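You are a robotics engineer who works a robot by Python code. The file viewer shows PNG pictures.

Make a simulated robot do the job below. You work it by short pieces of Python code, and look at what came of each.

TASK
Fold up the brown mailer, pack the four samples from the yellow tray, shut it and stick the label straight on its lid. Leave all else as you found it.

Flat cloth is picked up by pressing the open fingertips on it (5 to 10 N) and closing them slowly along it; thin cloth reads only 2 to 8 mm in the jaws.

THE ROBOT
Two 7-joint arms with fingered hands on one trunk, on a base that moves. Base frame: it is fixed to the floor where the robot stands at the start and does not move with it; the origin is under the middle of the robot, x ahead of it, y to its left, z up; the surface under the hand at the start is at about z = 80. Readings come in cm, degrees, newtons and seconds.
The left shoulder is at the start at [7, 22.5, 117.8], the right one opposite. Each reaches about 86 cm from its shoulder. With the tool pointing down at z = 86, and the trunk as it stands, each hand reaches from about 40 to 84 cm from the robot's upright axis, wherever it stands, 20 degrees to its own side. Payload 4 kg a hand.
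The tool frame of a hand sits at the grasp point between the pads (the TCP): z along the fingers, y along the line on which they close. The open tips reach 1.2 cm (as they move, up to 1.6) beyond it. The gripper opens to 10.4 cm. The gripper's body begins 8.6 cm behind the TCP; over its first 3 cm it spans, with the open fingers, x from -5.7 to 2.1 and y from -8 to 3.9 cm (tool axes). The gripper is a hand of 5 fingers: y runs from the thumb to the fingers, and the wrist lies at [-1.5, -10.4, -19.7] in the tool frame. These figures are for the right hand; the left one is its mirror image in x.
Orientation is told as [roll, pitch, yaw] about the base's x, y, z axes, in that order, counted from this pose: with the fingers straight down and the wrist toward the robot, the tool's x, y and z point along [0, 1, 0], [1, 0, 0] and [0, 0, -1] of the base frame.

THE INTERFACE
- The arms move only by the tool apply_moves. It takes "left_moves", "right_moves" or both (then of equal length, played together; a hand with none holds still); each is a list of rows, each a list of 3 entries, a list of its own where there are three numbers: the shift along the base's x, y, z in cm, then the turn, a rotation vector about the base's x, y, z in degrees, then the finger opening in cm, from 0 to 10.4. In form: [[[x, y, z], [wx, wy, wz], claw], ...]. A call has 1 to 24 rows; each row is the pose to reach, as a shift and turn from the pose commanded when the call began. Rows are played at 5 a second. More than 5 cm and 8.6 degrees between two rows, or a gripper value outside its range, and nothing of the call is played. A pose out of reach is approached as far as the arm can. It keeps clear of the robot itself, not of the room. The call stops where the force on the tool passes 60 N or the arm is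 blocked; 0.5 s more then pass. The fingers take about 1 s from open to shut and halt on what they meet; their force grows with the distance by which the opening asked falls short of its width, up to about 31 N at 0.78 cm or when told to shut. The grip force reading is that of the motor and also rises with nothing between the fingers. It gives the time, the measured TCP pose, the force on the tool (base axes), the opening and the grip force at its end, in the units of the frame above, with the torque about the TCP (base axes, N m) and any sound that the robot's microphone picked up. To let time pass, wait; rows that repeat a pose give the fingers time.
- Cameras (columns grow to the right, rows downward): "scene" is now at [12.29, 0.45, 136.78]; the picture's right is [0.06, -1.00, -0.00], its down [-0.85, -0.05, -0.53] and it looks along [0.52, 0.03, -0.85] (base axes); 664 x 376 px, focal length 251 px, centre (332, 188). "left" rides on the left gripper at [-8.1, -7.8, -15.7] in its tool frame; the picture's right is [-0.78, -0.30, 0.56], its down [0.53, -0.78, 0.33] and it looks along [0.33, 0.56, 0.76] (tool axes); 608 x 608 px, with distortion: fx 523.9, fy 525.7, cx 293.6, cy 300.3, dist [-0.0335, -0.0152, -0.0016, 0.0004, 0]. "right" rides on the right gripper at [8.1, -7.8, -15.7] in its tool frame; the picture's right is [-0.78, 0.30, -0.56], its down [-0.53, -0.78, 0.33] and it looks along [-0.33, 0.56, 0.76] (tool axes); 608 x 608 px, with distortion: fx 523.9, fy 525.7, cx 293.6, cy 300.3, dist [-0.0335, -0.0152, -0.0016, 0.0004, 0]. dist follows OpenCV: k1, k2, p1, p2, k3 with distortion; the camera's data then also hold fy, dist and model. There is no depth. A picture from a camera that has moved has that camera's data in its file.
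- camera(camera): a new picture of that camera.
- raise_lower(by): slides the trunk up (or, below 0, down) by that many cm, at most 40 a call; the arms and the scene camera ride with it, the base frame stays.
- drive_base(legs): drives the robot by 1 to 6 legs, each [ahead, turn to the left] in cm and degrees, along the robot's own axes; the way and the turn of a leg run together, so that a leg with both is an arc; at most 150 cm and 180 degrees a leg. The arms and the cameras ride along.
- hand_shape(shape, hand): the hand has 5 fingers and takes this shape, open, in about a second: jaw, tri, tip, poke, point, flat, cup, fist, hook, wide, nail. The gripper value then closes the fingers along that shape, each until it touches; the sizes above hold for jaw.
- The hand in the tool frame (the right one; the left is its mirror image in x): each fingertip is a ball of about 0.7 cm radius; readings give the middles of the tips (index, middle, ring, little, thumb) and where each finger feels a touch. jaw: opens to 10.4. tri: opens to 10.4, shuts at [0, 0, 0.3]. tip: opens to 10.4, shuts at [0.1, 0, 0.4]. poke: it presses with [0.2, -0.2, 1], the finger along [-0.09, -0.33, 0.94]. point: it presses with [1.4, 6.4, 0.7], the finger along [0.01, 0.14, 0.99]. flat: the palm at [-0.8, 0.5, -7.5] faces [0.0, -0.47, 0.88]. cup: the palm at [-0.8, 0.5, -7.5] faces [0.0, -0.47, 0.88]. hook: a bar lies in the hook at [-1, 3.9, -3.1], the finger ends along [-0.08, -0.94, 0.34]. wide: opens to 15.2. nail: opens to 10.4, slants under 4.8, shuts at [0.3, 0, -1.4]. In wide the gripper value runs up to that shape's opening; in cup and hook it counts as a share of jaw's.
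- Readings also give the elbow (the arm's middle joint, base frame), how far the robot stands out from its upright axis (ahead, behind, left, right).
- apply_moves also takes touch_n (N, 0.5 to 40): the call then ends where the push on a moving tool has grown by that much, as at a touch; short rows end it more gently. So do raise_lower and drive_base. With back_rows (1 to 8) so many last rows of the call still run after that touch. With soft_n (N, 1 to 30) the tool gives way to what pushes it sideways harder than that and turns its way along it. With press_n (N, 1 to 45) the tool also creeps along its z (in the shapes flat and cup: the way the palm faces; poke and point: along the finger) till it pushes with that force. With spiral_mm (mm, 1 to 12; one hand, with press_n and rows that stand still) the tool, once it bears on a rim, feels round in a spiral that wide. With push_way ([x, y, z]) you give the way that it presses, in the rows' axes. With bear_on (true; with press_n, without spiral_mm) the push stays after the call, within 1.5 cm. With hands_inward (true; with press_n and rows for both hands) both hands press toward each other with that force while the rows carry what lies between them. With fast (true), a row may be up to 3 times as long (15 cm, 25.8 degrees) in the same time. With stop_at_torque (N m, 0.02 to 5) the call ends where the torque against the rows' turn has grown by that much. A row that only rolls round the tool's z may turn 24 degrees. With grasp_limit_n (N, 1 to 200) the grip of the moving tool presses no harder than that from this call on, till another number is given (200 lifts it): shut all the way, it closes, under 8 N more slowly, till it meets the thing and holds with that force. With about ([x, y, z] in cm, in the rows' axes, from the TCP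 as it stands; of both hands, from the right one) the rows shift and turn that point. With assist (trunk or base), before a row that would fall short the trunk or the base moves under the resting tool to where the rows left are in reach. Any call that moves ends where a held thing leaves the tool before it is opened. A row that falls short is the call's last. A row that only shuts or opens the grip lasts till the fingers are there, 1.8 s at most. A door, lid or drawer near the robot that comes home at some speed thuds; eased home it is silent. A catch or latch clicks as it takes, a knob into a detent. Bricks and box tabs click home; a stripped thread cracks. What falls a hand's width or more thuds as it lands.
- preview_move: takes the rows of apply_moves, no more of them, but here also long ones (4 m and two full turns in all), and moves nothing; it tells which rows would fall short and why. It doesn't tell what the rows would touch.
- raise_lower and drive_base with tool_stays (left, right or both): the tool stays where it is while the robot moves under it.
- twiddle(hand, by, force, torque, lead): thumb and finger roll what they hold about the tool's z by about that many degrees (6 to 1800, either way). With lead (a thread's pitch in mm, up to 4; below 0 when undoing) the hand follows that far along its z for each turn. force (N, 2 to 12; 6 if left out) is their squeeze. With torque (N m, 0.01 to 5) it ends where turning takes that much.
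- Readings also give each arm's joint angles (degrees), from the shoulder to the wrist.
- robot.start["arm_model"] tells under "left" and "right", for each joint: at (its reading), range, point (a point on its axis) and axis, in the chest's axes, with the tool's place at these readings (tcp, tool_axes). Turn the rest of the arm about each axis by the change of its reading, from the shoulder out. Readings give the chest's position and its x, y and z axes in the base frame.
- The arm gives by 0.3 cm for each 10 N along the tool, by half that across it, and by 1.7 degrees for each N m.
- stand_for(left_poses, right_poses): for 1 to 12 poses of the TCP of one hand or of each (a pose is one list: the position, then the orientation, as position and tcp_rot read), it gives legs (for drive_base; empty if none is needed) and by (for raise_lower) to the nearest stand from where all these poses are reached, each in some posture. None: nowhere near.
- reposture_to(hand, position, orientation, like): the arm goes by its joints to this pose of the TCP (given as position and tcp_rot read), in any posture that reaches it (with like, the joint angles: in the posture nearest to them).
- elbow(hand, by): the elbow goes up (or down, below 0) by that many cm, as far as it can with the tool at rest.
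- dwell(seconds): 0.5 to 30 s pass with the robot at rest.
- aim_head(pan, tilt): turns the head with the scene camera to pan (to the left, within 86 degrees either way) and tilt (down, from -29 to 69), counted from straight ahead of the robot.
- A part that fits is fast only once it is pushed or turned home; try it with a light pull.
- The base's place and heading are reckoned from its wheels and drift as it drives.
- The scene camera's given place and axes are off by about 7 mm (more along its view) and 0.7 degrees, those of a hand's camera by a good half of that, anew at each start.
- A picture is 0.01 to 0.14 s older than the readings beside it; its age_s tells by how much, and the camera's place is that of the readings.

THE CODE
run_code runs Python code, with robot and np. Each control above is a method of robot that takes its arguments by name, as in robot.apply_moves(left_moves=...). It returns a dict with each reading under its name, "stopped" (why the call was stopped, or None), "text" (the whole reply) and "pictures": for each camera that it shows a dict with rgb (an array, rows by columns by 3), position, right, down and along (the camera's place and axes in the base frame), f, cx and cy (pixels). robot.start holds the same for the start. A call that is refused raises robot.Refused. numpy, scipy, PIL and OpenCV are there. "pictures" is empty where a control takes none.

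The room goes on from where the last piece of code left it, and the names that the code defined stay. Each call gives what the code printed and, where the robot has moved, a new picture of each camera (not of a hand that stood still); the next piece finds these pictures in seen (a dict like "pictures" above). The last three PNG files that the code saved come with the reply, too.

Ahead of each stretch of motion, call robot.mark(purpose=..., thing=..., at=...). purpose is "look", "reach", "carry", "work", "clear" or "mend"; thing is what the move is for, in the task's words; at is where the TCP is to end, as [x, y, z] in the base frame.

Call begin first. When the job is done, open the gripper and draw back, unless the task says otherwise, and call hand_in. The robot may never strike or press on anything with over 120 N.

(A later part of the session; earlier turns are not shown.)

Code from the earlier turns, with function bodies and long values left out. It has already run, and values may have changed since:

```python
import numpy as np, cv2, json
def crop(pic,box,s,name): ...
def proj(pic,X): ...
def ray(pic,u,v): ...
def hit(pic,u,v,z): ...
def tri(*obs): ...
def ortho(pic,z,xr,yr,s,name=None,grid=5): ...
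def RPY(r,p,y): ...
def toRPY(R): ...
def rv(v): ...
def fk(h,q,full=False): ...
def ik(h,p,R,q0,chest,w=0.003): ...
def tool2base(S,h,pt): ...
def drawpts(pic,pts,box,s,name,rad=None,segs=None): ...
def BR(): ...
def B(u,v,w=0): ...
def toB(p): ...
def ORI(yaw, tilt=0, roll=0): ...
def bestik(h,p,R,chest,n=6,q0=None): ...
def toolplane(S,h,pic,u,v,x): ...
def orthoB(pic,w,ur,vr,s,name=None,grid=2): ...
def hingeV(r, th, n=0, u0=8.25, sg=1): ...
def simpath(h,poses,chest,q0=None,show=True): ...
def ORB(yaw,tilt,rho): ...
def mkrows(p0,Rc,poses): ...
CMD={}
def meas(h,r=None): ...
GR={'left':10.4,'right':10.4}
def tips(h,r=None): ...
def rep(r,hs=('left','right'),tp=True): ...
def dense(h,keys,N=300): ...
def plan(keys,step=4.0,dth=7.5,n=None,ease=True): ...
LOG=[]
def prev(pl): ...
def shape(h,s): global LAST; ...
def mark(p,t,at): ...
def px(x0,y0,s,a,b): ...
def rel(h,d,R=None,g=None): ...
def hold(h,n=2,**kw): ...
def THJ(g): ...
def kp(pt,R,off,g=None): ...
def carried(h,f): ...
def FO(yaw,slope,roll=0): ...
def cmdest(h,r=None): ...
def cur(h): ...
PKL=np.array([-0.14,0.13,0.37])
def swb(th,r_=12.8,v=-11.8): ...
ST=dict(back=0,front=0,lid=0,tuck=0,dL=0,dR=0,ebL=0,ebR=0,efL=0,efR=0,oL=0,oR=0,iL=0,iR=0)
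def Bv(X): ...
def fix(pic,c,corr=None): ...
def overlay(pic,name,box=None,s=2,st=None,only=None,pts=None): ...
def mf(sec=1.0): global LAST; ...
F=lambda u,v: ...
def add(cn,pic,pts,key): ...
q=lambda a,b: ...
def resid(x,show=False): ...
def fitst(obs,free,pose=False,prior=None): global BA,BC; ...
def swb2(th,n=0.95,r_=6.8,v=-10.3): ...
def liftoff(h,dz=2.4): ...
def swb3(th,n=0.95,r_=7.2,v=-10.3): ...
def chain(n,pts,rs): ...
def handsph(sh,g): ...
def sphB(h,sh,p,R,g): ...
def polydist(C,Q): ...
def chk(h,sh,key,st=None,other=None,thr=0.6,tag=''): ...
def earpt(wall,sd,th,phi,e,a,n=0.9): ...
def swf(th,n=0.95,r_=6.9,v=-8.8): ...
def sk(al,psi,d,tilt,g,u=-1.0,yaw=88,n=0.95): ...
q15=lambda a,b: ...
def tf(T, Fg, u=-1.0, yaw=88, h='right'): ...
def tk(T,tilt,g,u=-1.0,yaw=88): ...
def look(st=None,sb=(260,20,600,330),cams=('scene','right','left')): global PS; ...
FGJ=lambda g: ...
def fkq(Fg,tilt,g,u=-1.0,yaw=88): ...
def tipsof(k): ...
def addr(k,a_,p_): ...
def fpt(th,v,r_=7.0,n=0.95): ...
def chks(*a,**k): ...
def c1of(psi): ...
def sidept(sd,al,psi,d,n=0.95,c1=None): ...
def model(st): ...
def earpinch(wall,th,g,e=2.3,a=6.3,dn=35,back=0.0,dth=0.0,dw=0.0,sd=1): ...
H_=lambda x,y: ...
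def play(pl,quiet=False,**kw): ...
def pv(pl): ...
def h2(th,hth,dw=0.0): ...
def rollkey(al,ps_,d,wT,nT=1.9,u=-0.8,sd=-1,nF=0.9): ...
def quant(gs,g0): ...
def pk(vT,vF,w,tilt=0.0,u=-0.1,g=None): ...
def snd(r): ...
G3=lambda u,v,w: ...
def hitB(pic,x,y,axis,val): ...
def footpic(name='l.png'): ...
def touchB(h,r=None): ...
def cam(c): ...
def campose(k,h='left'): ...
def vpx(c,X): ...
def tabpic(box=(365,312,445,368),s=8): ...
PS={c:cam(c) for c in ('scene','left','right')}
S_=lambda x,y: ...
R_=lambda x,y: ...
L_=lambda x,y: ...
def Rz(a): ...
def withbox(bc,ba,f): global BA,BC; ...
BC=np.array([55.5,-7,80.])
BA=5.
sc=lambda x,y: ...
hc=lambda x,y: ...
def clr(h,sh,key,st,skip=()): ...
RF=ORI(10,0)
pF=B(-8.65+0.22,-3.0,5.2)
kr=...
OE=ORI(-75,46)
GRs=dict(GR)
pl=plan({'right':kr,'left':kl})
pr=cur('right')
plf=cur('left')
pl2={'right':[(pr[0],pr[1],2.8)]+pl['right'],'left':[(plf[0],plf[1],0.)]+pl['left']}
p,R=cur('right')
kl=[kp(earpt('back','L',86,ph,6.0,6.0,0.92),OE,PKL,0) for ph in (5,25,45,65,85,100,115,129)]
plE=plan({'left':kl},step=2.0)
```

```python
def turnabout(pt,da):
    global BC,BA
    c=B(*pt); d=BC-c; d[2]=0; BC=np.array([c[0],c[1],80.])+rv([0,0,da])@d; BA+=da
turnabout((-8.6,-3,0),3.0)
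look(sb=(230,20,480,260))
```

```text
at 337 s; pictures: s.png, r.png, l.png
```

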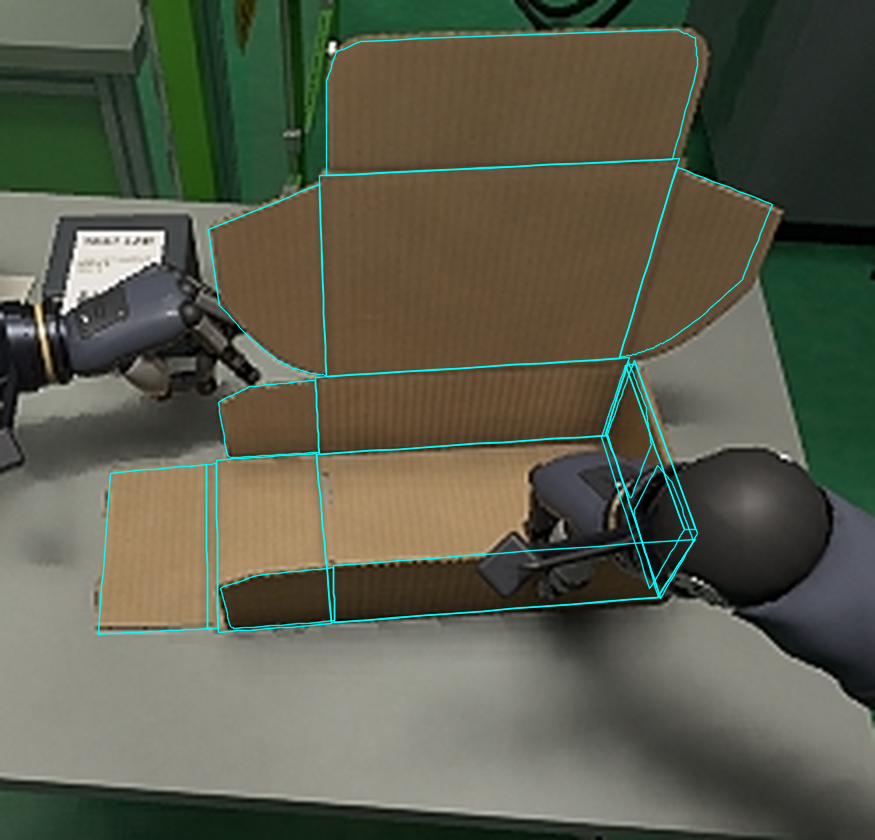

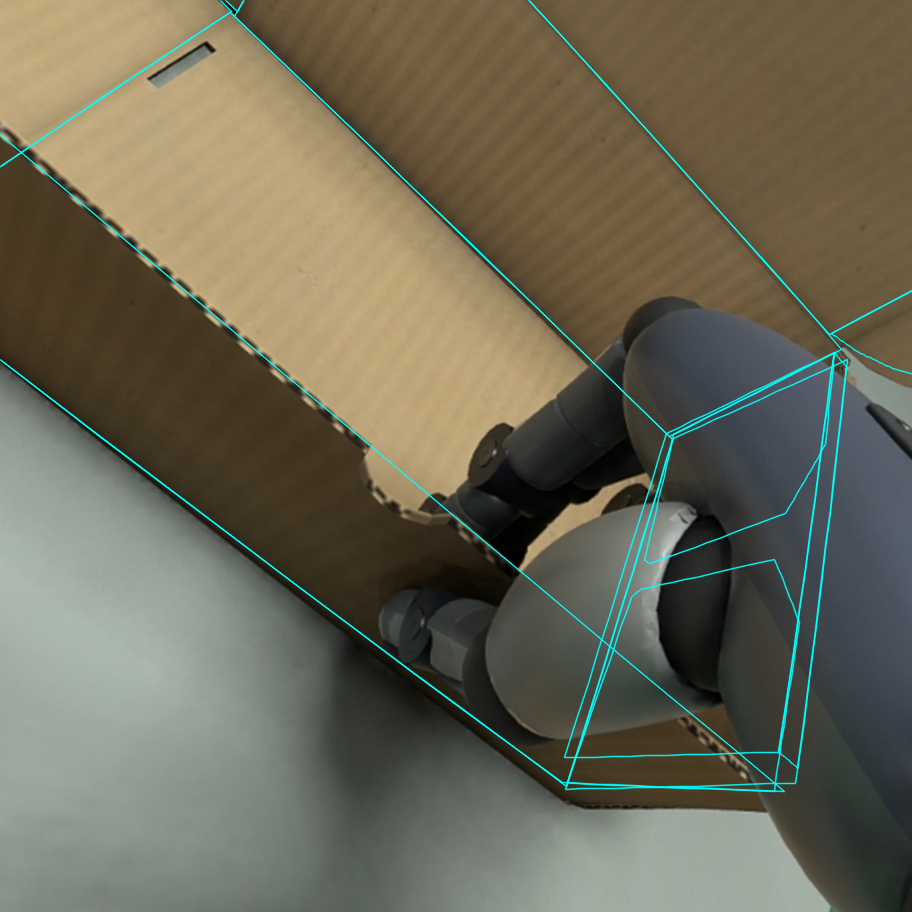

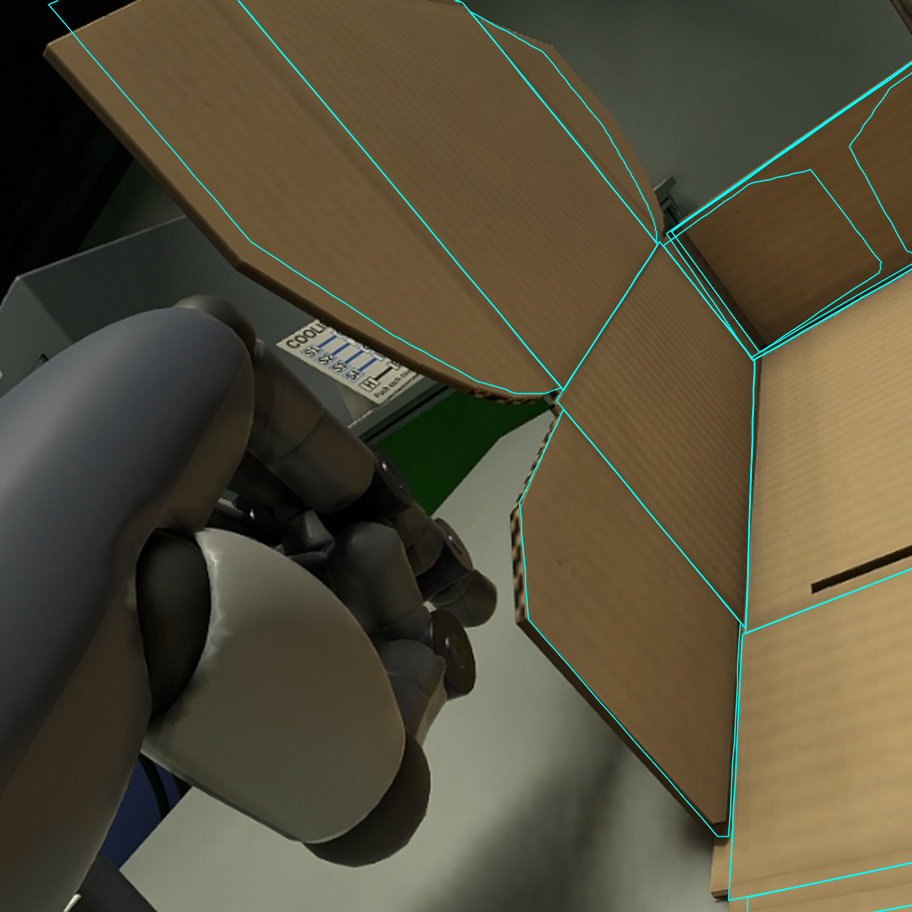

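```python
obs=[('scene',PS['scene'],('iL',2),sc(98,629)),('scene',PS['scene'],('iL',1),sc(110,470)),
('scene',PS['scene'],('dL',6),sc(209,226)),('scene',PS['scene'],('dR',6),sc(784,210)),
('right',PS['right'],F(6.05,12.25),hc(209,42)),('right',PS['right'],F(2.7,12.25),hc(147,79)),
('right',PS['right'],G3(-8.5,-12.8,0),hc(570,803)),
('left',PS['left'],F(6.05,12.25),hc(812,594)),('left',PS['left'],('ebL',3),hc(527,620))]
fitst(obs,['back'],pose=True)
OE=ORI(-77,46)
kl=[kp(earpt('back','L',ST['back'],ph,6.0,6.0,0.92),OE,PKL,0) for ph in (0,22,45,65,85,100,115,129)]
plE=plan({'left':kl},step=2.0); print(len(plE['left']))
print([chks('left','poke',k,dict(ebL=ph),thr=0.3) for k,ph in zip(kl,(0,22,45,65,85,100,115,129))])
if pv(plE):
    mark('work','fold back-left ear of brown mailer',kl[-1][0])
    r=play(plE)
    look(dict(ebL=129),sb=(230,20,480,260))
```

```text
{'back': np.float64(87.1)} [54.92 -6.88 80.  ] 8.87 res 1.7 0.73
9
['ebL/idx -0.1', 'ebL/idx 0.0', 'ebL/idx 0.2', 'ebL/idxtip 0.3', '', '', '', '']
9 rows; every row is in reach
t 339.4 stopped: None | chest [-0.13, 0.07, 118.46]
  left tcpB [3.3  9.75 6.68] rot [-0.2, -46.1, -68.4] F [-0.7, -0.3, -0.3] T [-0.05, 0.02, 0.01] w 0.0 0.0 q [68.8, 40.8, -104.4, 83.9, 32.3, 28.6, 36.8] elb [31.37, 42.58, 108.69]
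     tipsB [[3.05, 9.66, 6.44], [3.33, 13.44, 9.59], [4.77, 14.6, 9.93], [5.71, 15.51, 10.33], [2.02, 12.77, 9.29]]
  > left_touch: [[0.25, 0.11, 0.82], -, -, -, -]
  > right_still pressing with: 20
  > right_touch: [[0.65, -0.01, 0.32], [-0.79, -0.23, 0.27], [-2.65, -0.51, 0.07], -, [0.12, -0.38, 0.22]]
  > left joints allow a turn about the tool's z of: [250.0, -30.0]
at 339 s; pictures: scene, left, s.png, r.png, l.png
```

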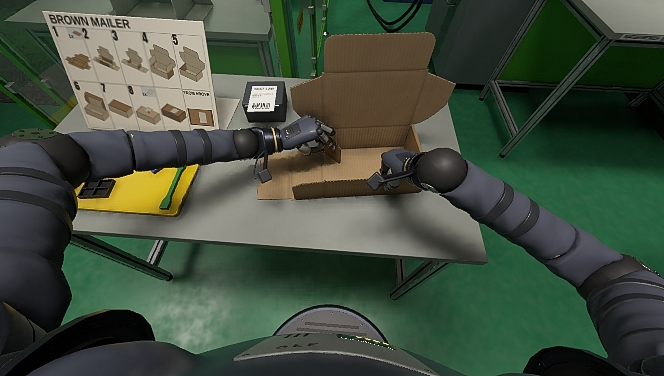

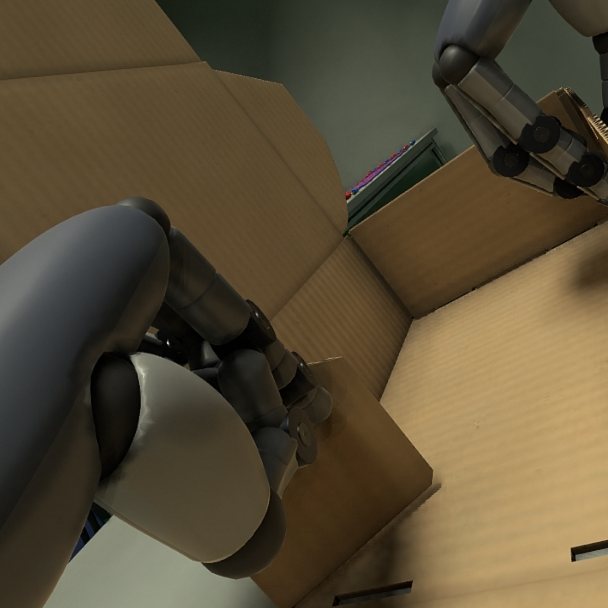

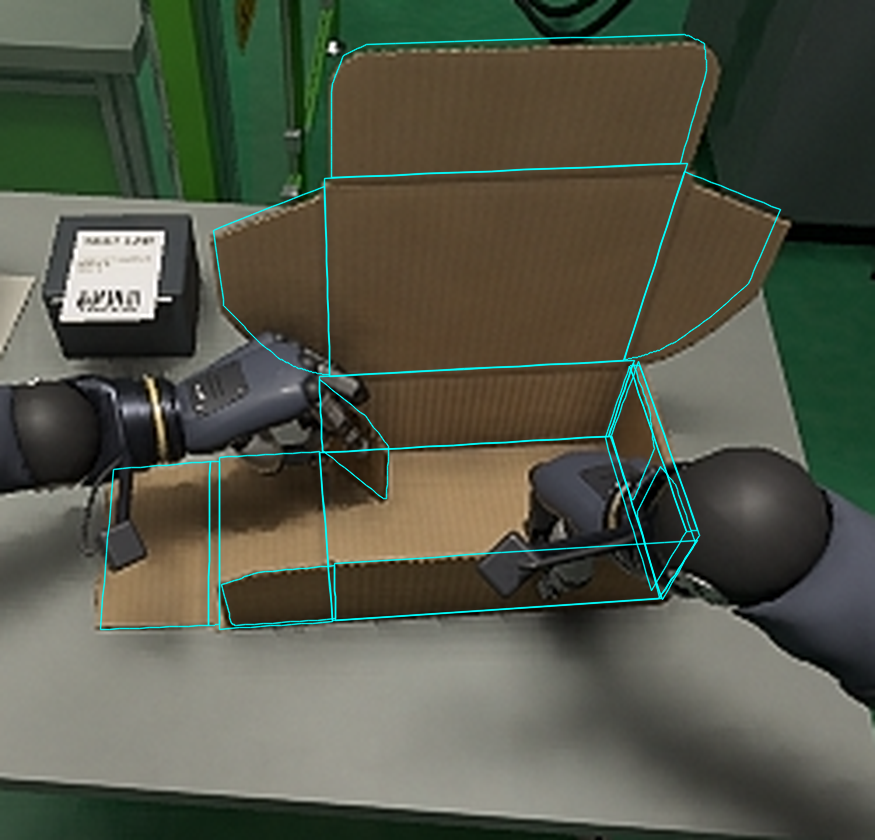

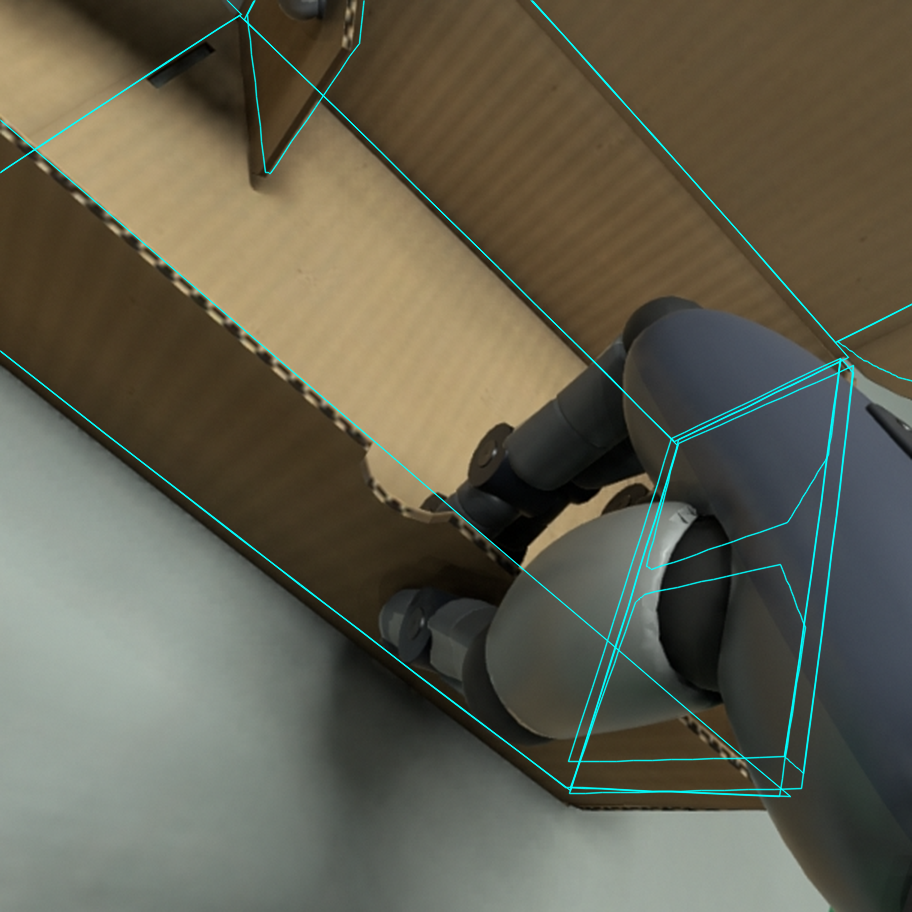

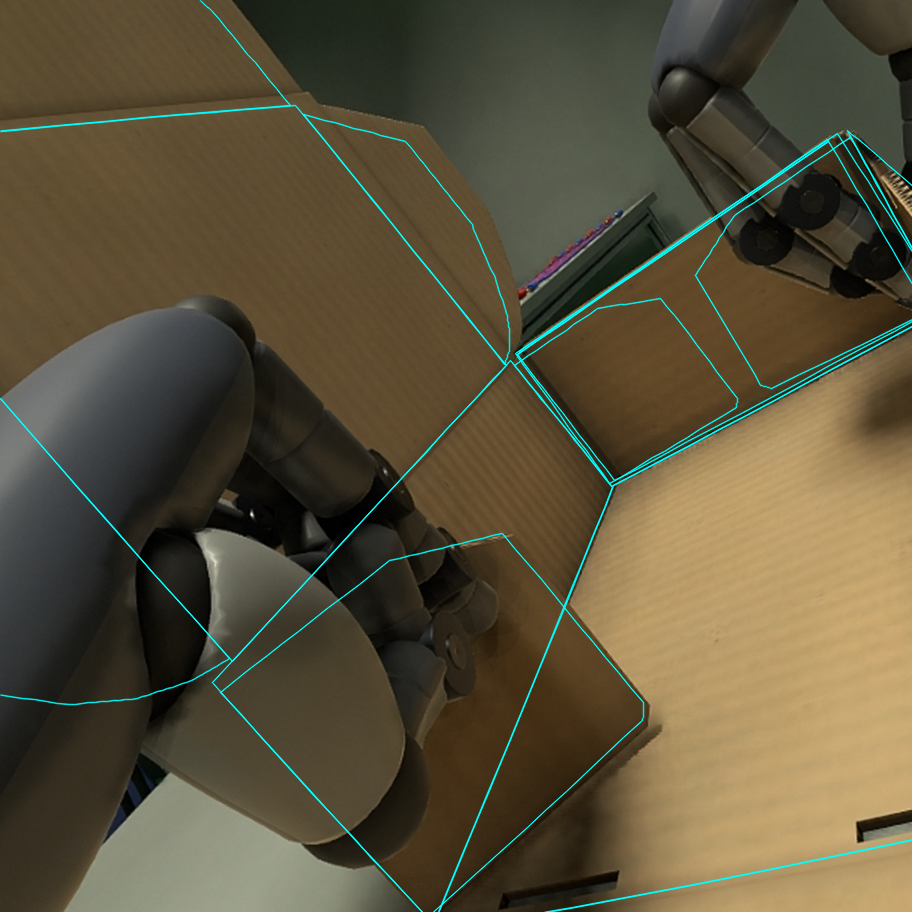

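```python
ST['ebL']=80
OF=ORI(-77,46)
k1=[kp(earpt('back','L',88,95,6.3,6.3,1.0),OE,PKL,0),kp(B(-0.5,17.5,8.2),OE,PKL,0),kp(B(-5.5,20.6,9.0),OF,PKL,0),kp(B(-9.6,20.8,8.0),OF,PKL,0),kp(earpt('front','L',87,-9,6.3,6.2,1.0),OF,PKL,0)]
phs=(0,22,45,65,85,100,115,130)
k2=[kp(earpt('front','L',87+min(ph,45)/45*1.5,ph,6.0,6.0,0.92),OF,PKL,0) for ph in phs]
oth=('jaw',*cur('right'),0)
plA=plan({'left':k1+k2},step=2.6)
for k in plA['left']: print(toB(k[0]).round(1),chks('left','poke',k,{},other=oth,thr=0.6))
print([chks('left','poke',k,dict(efL=ph),other=oth,thr=0.3) for k,ph in zip(k2,phs)]); pv(plA)
```

```text
[ 3.  10.9  6.7] ebL/mid -0.4; ebL/th -0.1
[ 2.1 13.2  6.9] ebL/idx -0.3; ebL/idxtip 0.0
[ 1.2 15.5  7.5] 
[-0.1 17.5  8.2] 
[-1.9 19.2  8.7] 
[-4.  20.5  9.1] 
[-6.4 21.1  9.1] 
[-8.9 21.3  8.5] 
[-10.2  19.9   7.2] 
[-9.3 18.7  6.3] efL/idx 0.3; efL/idxtip 0.2
[-6.8 18.6  6.5] 
[-4.6 17.5  6.5] 
[-3.  15.6  6.5] 
[-2.3 13.2  6.6] 
[-2.6 10.7  6.6] 
[-3.2  9.6  6.5] 
['', 'efL/idxtip 0.2', 'efL/idxtip 0.2', 'efL/idxtip 0.2', 'efL/idxtip 0.3', '', '', '']
16 rows; every row is in reach
at 339 s; pictures: scene
```

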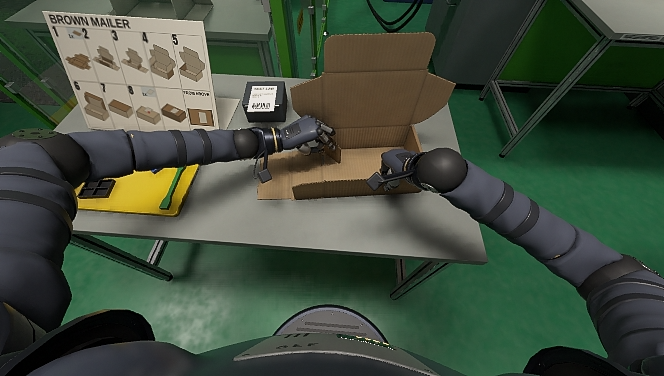

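```python
k1[-1]=kp(earpt('front','L',87,-6,6.0,6.1,1.0),OF,PKL,0)
mark('reach','front-left ear of brown mailer',k1[-1][0])
r=play(plan({'left':k1},step=3.2),quiet=True); print(r['stopped'],toB(meas('left')[0]),r['left_ft_force'])
Pm={c:cam(c) for c in ('scene','left','right')}
mark('work','fold front-left ear of brown mailer',k2[-1][0])
r=play(plan({'left':k2},step=2.0))
overlay(fix(Pm['scene'],'scene'),'s0.png',(230,20,480,260),3.5)
look(dict(efL=129),sb=(230,20,480,260),cams=('scene','left'))
```

```text
None [-9.69813285 18.63742749  6.5       ] [0.0, -0.1, -0.7]
t 344.5 stopped: None | chest [-0.22, 0.07, 118.27]
  left tcpB [-3.53  9.52  6.52] rot [0.2, -46.1, -67.8] F [-0.1, 0.6, 0.0] T [0.01, -0.03, 0.06] w 0.0 0.2 q [61.6, 46.9, -99.3, 98.9, 39.8, 20.0, 21.9] elb [27.71, 45.33, 106.65]
     tipsB [[-3.65, 9.01, 6.5], [-3.57, 13.21, 9.43], [-2.15, 14.39, 9.79], [-1.23, 15.31, 10.19], [-4.86, 12.51, 9.12]]
  > left_touch: [[-0.48, 0.68, 1.02], -, -, -, -]
  > right_still pressing with: 20
  > right_touch: [[0.61, 0.02, 0.38], [-0.76, -0.19, 0.29], [-2.56, -0.54, 0.0], -, [0.1, -0.43, 0.17]]
  > left joints allow a turn about the tool's z of: [250.0, -20.0]
at 345 s; pictures: scene, left, s0.png, s.png, l.png
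```

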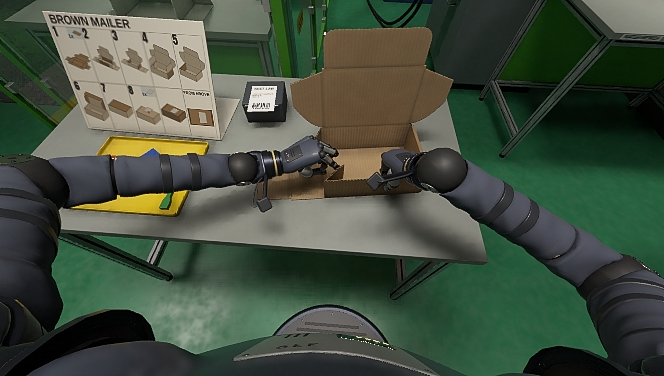

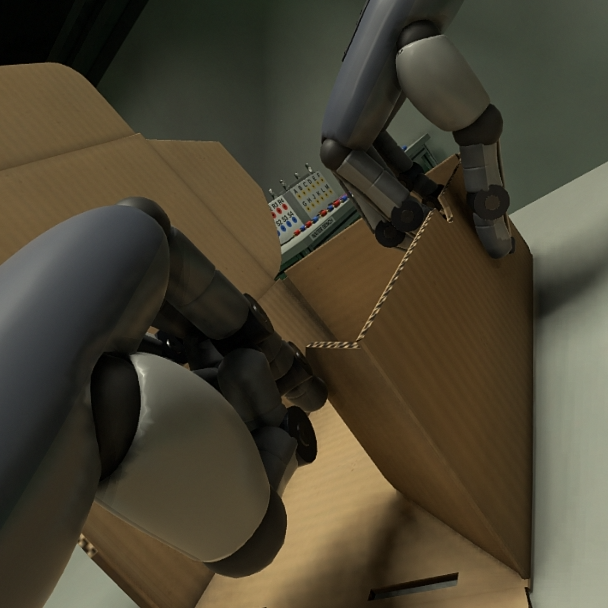

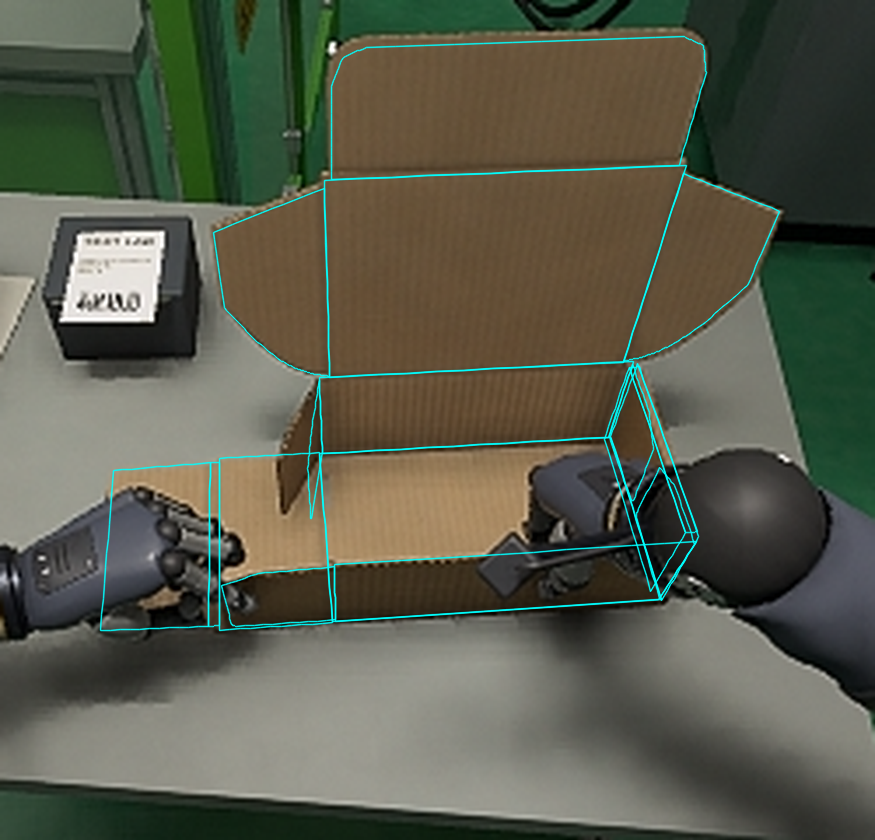

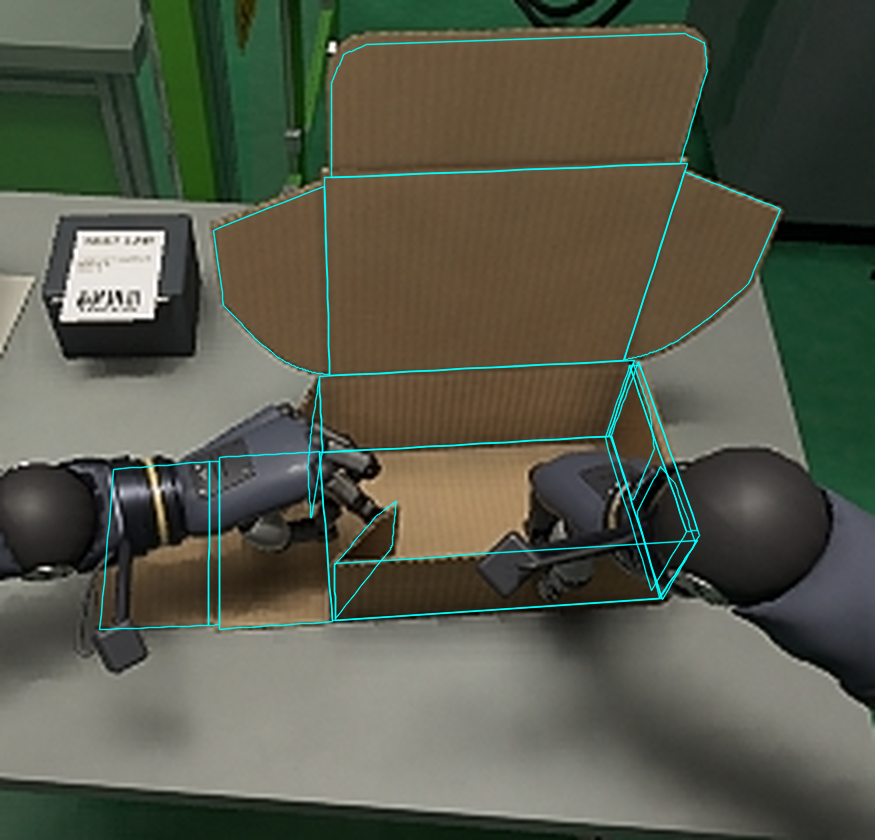

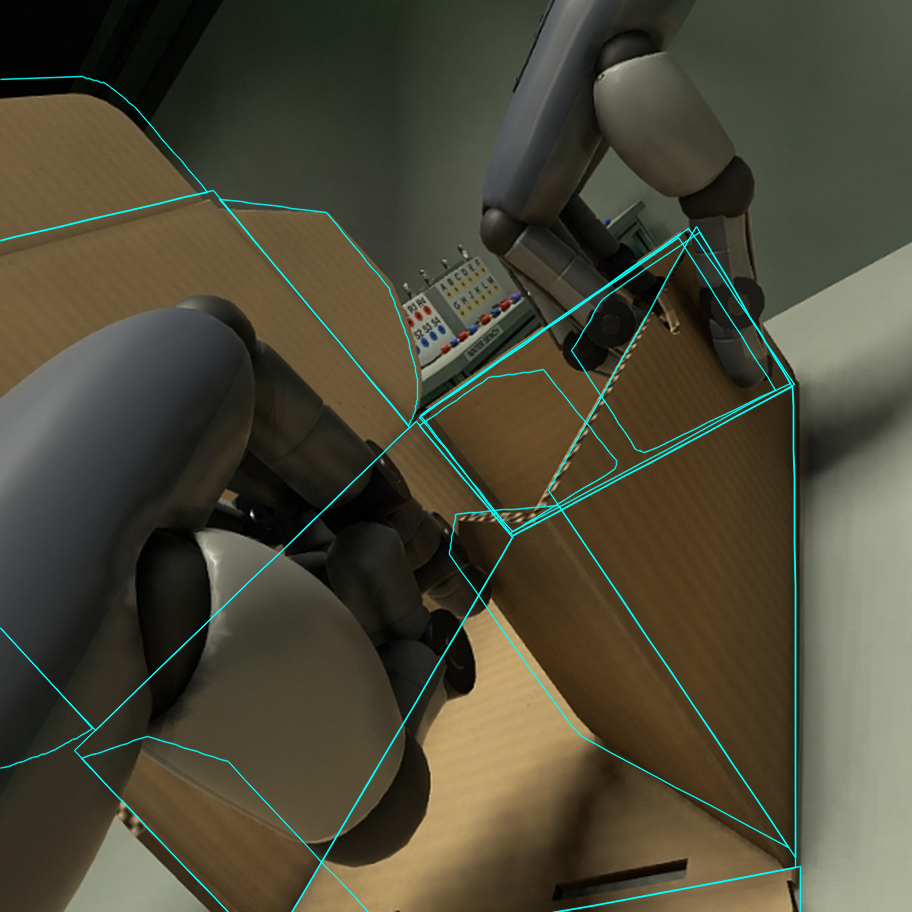

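```python
overlay(fix(Pm['left'],'left'),'l0.png',None,1.5,st=dict(ST,ebL=60))
overlay(fix(Pm['right'],'right'),'r0.png',(0,0,304,200),3,st=dict(ST,ebL=60))
overlay(fix(Pm['scene'],'scene'),'s0.png',(280,110,360,190),10,st=dict(ST,ebL=60))
print(len(LOG), type(LOG[0]))
```

```text
106 <class 'dict'>
at 345 s; pictures: l0.png, r0.png, s0.png
```

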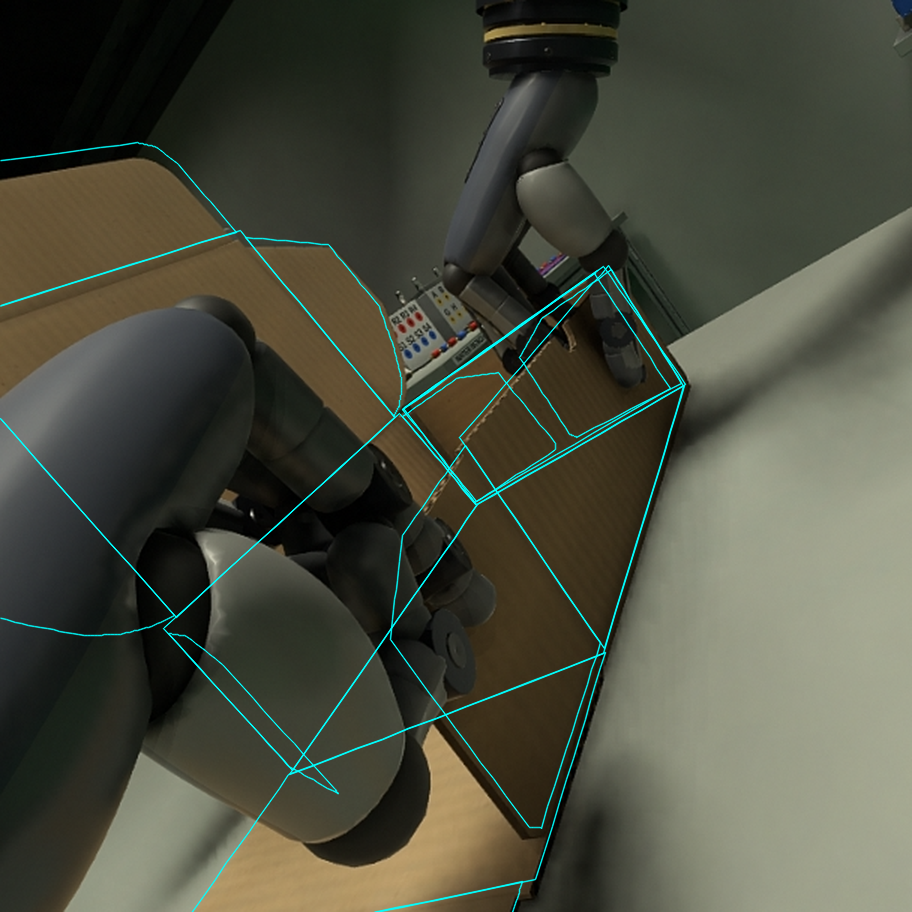

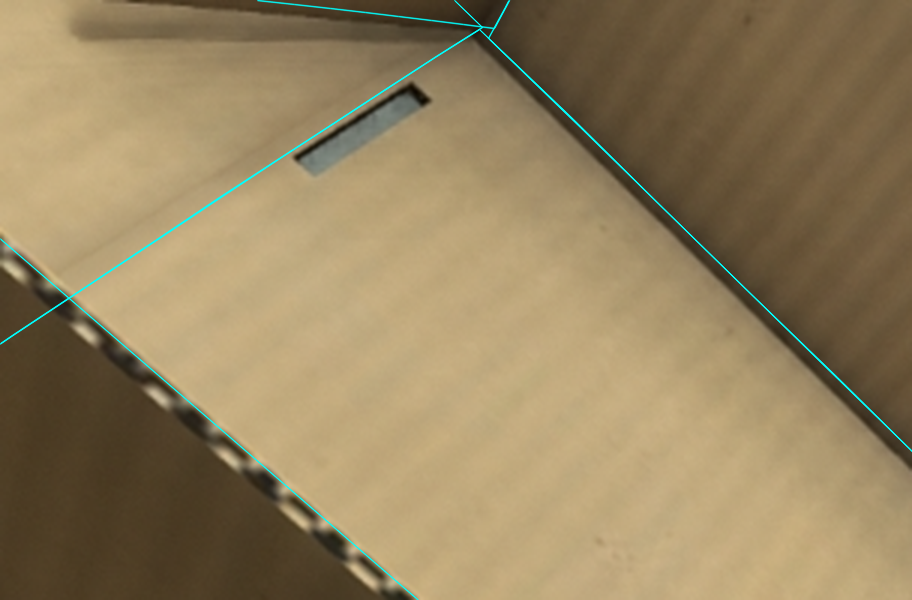

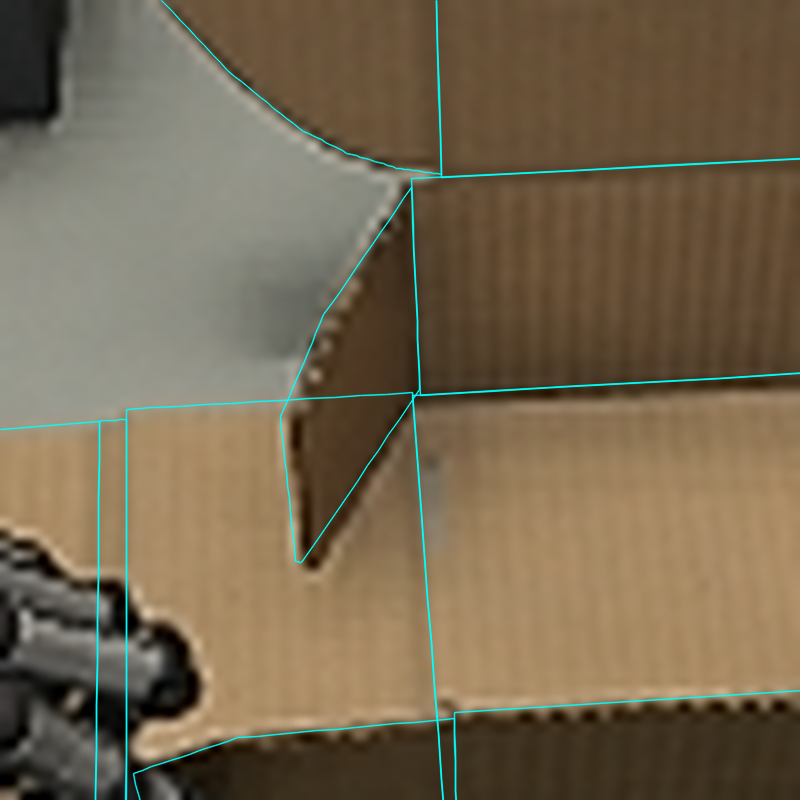

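```python
ST['ebL']=64
phs=(137,144,151,158,164)
k2=[kp(earpt('front','L',88.5,ph,5.8,6.0,0.92),OF,PKL,0) for ph in phs]
print([chks('left','poke',k,dict(efL=ph),other=oth,thr=0.4) for k,ph in zip(k2,phs)])
plB={'left':k2}
if pv(plB):
    mark('work','crease front-left ear of brown mailer further',k2[-1][0])
    r=play(plB,touch_n=3.0)
    _=mf(0.5)
    look(dict(efL=150),sb=(230,20,480,260),cams=('scene','left'))
```

```text
['', 'efL/idx 0.4', 'efL/idx 0.3', 'efL/idx 0.2', 'front/th 0.3; efL/idx 0.1; efL/th 0.2']
5 rows; every row is in reach
t 346.3 stopped: None | chest [-0.21, 0.07, 118.26]
  left tcpB [-5.71  7.41  6.42] rot [-0.1, -45.9, -68.2] F [0.1, 0.3, -0.5] T [0.0, 0.03, 0.02] w 0.0 0.1 q [56.5, 45.6, -94.2, 102.4, 41.3, 14.6, 17.1] elb [27.17, 44.77, 104.69]
     tipsB [[-5.68, 6.69, 6.46], [-5.7, 11.09, 9.34], [-4.26, 12.25, 9.69], [-3.33, 13.17, 10.09], [-7.0, 10.41, 9.04]]
  > left_touch: [[-0.62, 1.16, -1.43], -, -, -, -]
  > right_still pressing with: 20
  > right_touch: [[0.63, -0.01, 0.37], [-0.82, -0.22, 0.27], [-2.62, -0.47, -0.01], -, [0.13, -0.42, 0.17]]
  > left joints allow a turn about the tool's z of: [250.0, -80.0]
['left_mean force: [1.17, -0.01, 0.84]', 'left_touch: [[-0.76, 1.04, -1.31], -, -, -, -]', 'right_mean force: [-0.89, -0.28, 19.79]', 'right_touch: [[0.57, -0.05, 0.43], [-0.82, -0.13, 0.3], [-2.59, -0.54, -0.05], -, [0.09, -0.41, 0.19]]']
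at 347 s; pictures: scene, left, s.png, l.png
```

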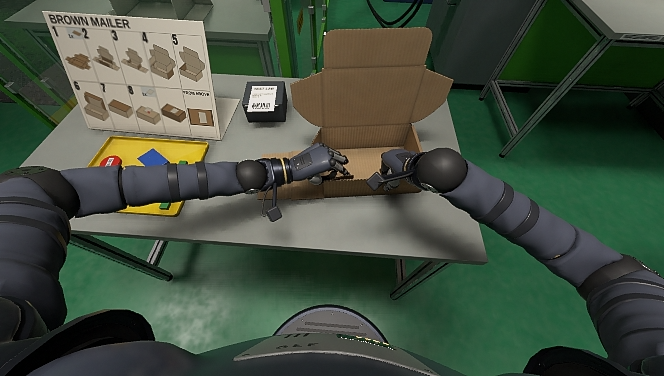

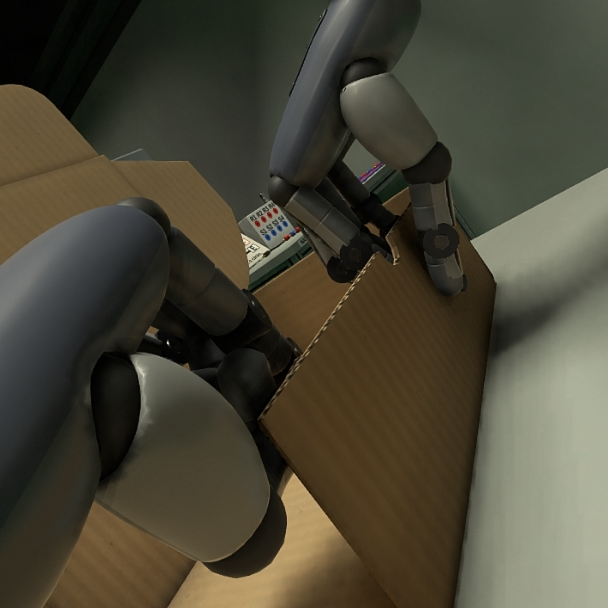

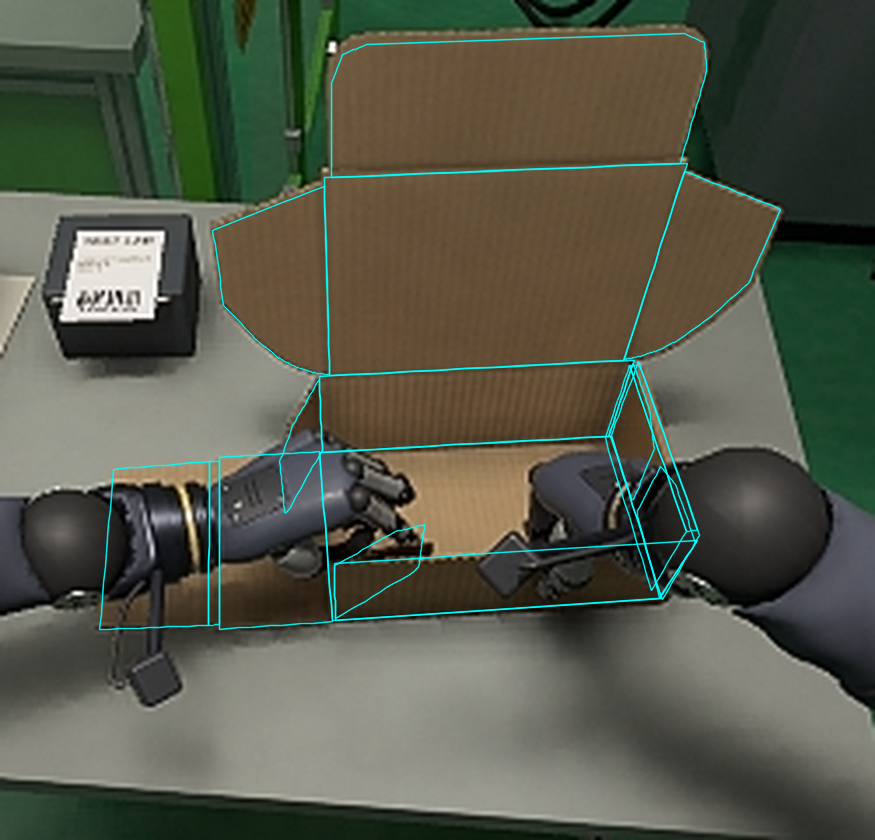

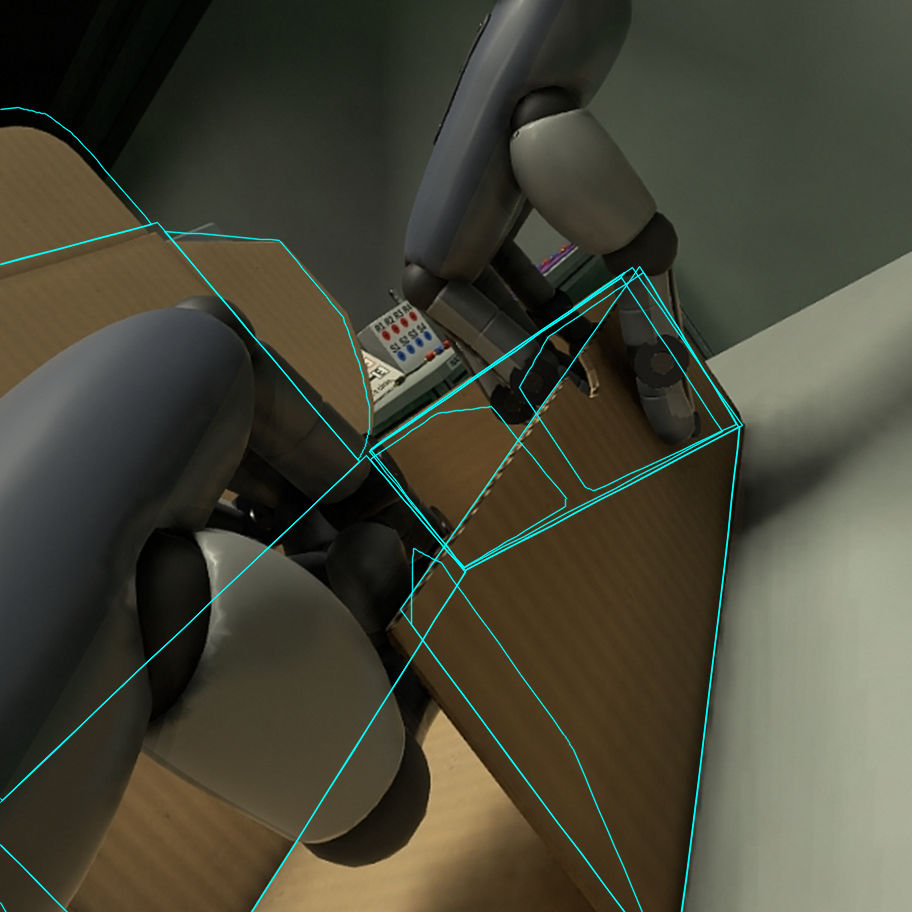

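```python
ST['efL']=88
for yaw,tilt,roll in [(-65,46,0),(-55,46,0),(-45,46,0),(-45,55,0),(-35,50,0),(-65,46,15),(-65,46,-15),(-55,50,15),(-55,50,-15)]:
    out=[]
    for ph in (130,150,163):
        k=kp(earpt('back','L',88,ph,5.8,6.0,0.92),ORI(yaw,tilt,roll),PKL,0)
        out.append(chks('left','poke',k,dict(ebL=ph,back=88),other=oth,thr=0.8))
    print(yaw,tilt,roll,out)
```

```text
-65 46 0 ['ebL/idx 0.5; ebL/idxtip 0.3', 'ebL/idx 0.5; ebL/idxtip 0.3; lid/lit 0.4; dL/kn 0.7; dL/lit 0.0', 'back/ring 0.7; back/lit 0.2; ebL/idx 0.5; ebL/idxtip 0.3; ebL/ring 0.5; ebL/lit 0.5; lid/ring -0.3; lid/lit -0.6; dL/kn -0.5; dL/palm 0.6; dL/ring 0.4; dL/lit -0.8']
-55 46 0 ['ebL/idx 0.5; ebL/idxtip 0.3; efL/th 0.5', 'ebL/idx 0.5; ebL/idxtip 0.3; efL/th 0.8', 'ebL/idx 0.5; ebL/idxtip 0.3; lid/ring 0.3; lid/lit -0.0; dL/kn 0.7; dL/lit -0.2']
-45 46 0 ['ebL/idx 0.5; ebL/idxtip 0.3; efL/th -0.2', 'ebL/idx 0.5; ebL/idxtip 0.3; efL/th -0.2', 'ebL/idx 0.5; ebL/idxtip 0.3; dL/lit 0.7; efL/th 0.7']
-45 55 0 ['ebL/idx 0.6; ebL/idxtip 0.3; efL/th -0.3', 'ebL/idx 0.6; ebL/idxtip 0.3; efL/th -0.9', 'ebL/idx 0.6; ebL/idxtip 0.3; efL/th 0.0']
-35 50 0 ['ebL/idx 0.5; ebL/idxtip 0.3; efL/th -1.0', 'ebL/idx 0.5; ebL/idxtip 0.3; efL/th -0.6', 'ebL/idx 0.5; ebL/idxtip 0.3; efL/th 0.3']
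-65 46 15 ['ebL/idx 0.5; ebL/idxtip 0.3', 'ebL/idx 0.6; ebL/idxtip 0.3', 'ebL/idx 0.6; ebL/idxtip 0.3; lid/lit 0.2; dL/lit 0.3']
-65 46 -15 ['ebL/idx 0.5; ebL/idxtip 0.3; dL/kn 0.3; dL/lit 0.4', 'back/ring 0.5; back/lit 0.2; ebL/idx 0.4; ebL/idxtip 0.3; ebL/ring 0.3; ebL/lit 0.4; lid/ring -0.1; lid/lit 0.5; dL/kn -1.0; dL/palm 0.0; dL/ring -0.0; dL/lit -0.9', 'back/mid 0.8; back/ring -0.3; back/lit -0.4; ebL/idx 0.4; ebL/idxtip 0.3; ebL/mid 0.3; ebL/ring -0.5; ebL/lit -0.4; lid/kn 0.4; lid/mid 0.1; lid/ring -0.8; lid/lit 0.3; dL/kn -1.1; dL/palm -1.1; dL/mid 0.4; dL/ring -1.0; dL/lit -0.3; dL/littip 0.2']
-55 50 15 ['ebL/idx 0.5; ebL/idxtip 0.3; efL/th 0.5', 'ebL/idx 0.6; ebL/idxtip 0.3; efL/th 0.2', 'ebL/idx 0.6; ebL/idxtip 0.3']
-55 50 -15 ['ebL/idx 0.5; ebL/idxtip 0.3; efL/th 0.6', 'ebL/idx 0.5; ebL/idxtip 0.3; lid/ring 0.7; dL/kn 0.7; dL/ring 0.7; dL/lit 0.2', 'back/ring 0.2; back/lit 0.0; ebL/idx 0.4; ebL/idxtip 0.3; ebL/mid 0.8; ebL/ring 0.1; ebL/lit 0.2; lid/mid 0.6; lid/ring -0.4; lid/lit 0.6; dL/kn -0.4; dL/ring -0.2; dL/lit -0.8']
at 347 s; pictures: none, as the robot has not moved
```

```python
OG=ORI(-65,44,24)
phs=(60,85,110,130,148,163)
ors=[ORI(-72,46,8),ORI(-70,46,12),ORI(-68,45,17),ORI(-66,44,21),OG,OG]
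k1=[kp(earpt('front','L',88,ph,5.9,6.1,0.95),OF,PKL,0) for ph in (140,115,90)]+[kp(B(-0.8,16.0,6.5),ORI(-75,46,3),PKL,0),kp(earpt('back','L',87,48,6.0,6.1,1.0),ORI(-73,46,6),PKL,0)]
k2=[kp(earpt('back','L',88,ph,5.8,6.0,0.92),o,PKL,0) for ph,o in zip(phs,ors)]
print([chks('left','poke',k,dict(ebL=max(ph,64),back=88),other=oth,thr=0.7) for k,ph in zip(k2,phs)])
print([chks('left','poke',k,dict(efL=ph),other=oth,thr=0.7) for k,ph in zip(k1,(140,115,90,88,88))])
plA=plan({'left':k1+k2},step=2.0); pv(plA)
```

```text
['ebL/idx 0.7', 'ebL/idx 0.4; ebL/idxtip 0.3', 'ebL/idx 0.5; ebL/idxtip 0.3', 'ebL/idx 0.5; ebL/idxtip 0.3', 'ebL/idx 0.6; ebL/idxtip 0.3', 'ebL/idx 0.6; ebL/idxtip 0.3']
['efL/idx 0.4; efL/idxtip 0.4', 'efL/idx 0.5; efL/idxtip 0.4', 'efL/idx 0.5; efL/idxtip 0.3', '', '']
16 rows; every row is in reach
at 347 s; pictures: scene
```

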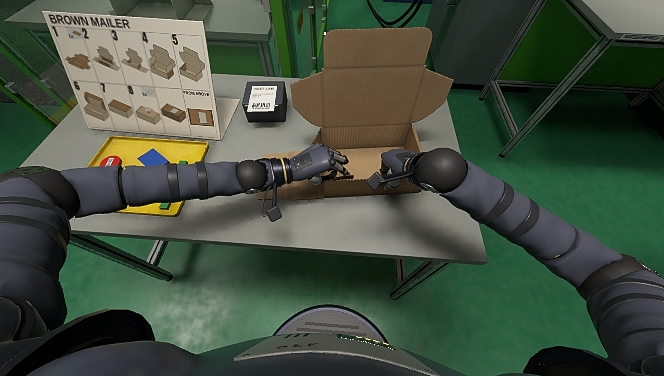

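```python
k1=k1[:3]+[kp(B(-0.9,16.2,6.5),ORI(-75,46,3),PKL,0),kp(B(1.5,17.7,6.4),ORI(-74,46,5),PKL,0),kp(earpt('back','L',87,54,6.0,6.1,1.0),ORI(-73,46,6),PKL,0)]
mark('work','crease back-left ear of brown mailer further',k2[-1][0])
plA=plan({'left':k1+k2[1:]},step=1.9)
if pv(plA):
    r=play(plA)
    _=mf(0.6)
    look(dict(ebL=163),sb=(230,20,480,260))
```

```text
16 rows; every row is in reach
t 351.3 stopped: None | chest [-0.15, 0.03, 118.49]
  left tcpB [5.81 7.42 6.49] rot [31.7, -39.3, -77.6] F [-0.2, -0.1, 0.7] T [-0.04, -0.02, 0.02] w 0.0 0.1 q [44.9, 37.5, -71.7, 92.5, 37.8, 1.0, -7.3] elb [26.67, 40.98, 99.27]
     tipsB [[5.84, 7.05, 6.27], [3.91, 10.38, 9.61], [4.8, 11.68, 10.63], [5.28, 12.64, 11.47], [3.0, 9.56, 8.74]]
  > left_touch: [[0.46, 0.42, 0.99], -, -, -, -]
  > right_still pressing with: 20
  > right_touch: [[0.65, -0.04, 0.38], [-0.76, -0.28, 0.32], [-2.59, -0.48, 0.06], -, [0.13, -0.39, 0.2]]
  > left joints allow a turn about the tool's z of: [260.0, -50.0]
['left_mean force: [-0.69, 0.2, -0.08]', 'left_touch: [[0.45, 0.33, 1.09], -, -, -, -]', 'right_mean force: [-1.18, -0.31, 19.66]', 'right_touch: [[0.6, 0.04, 0.39], [-0.77, -0.19, 0.3], [-2.57, -0.47, 0.01], -, [0.05, -0.49, 0.22]]']
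at 352 s; pictures: scene, left, s.png, r.png, l.png
```

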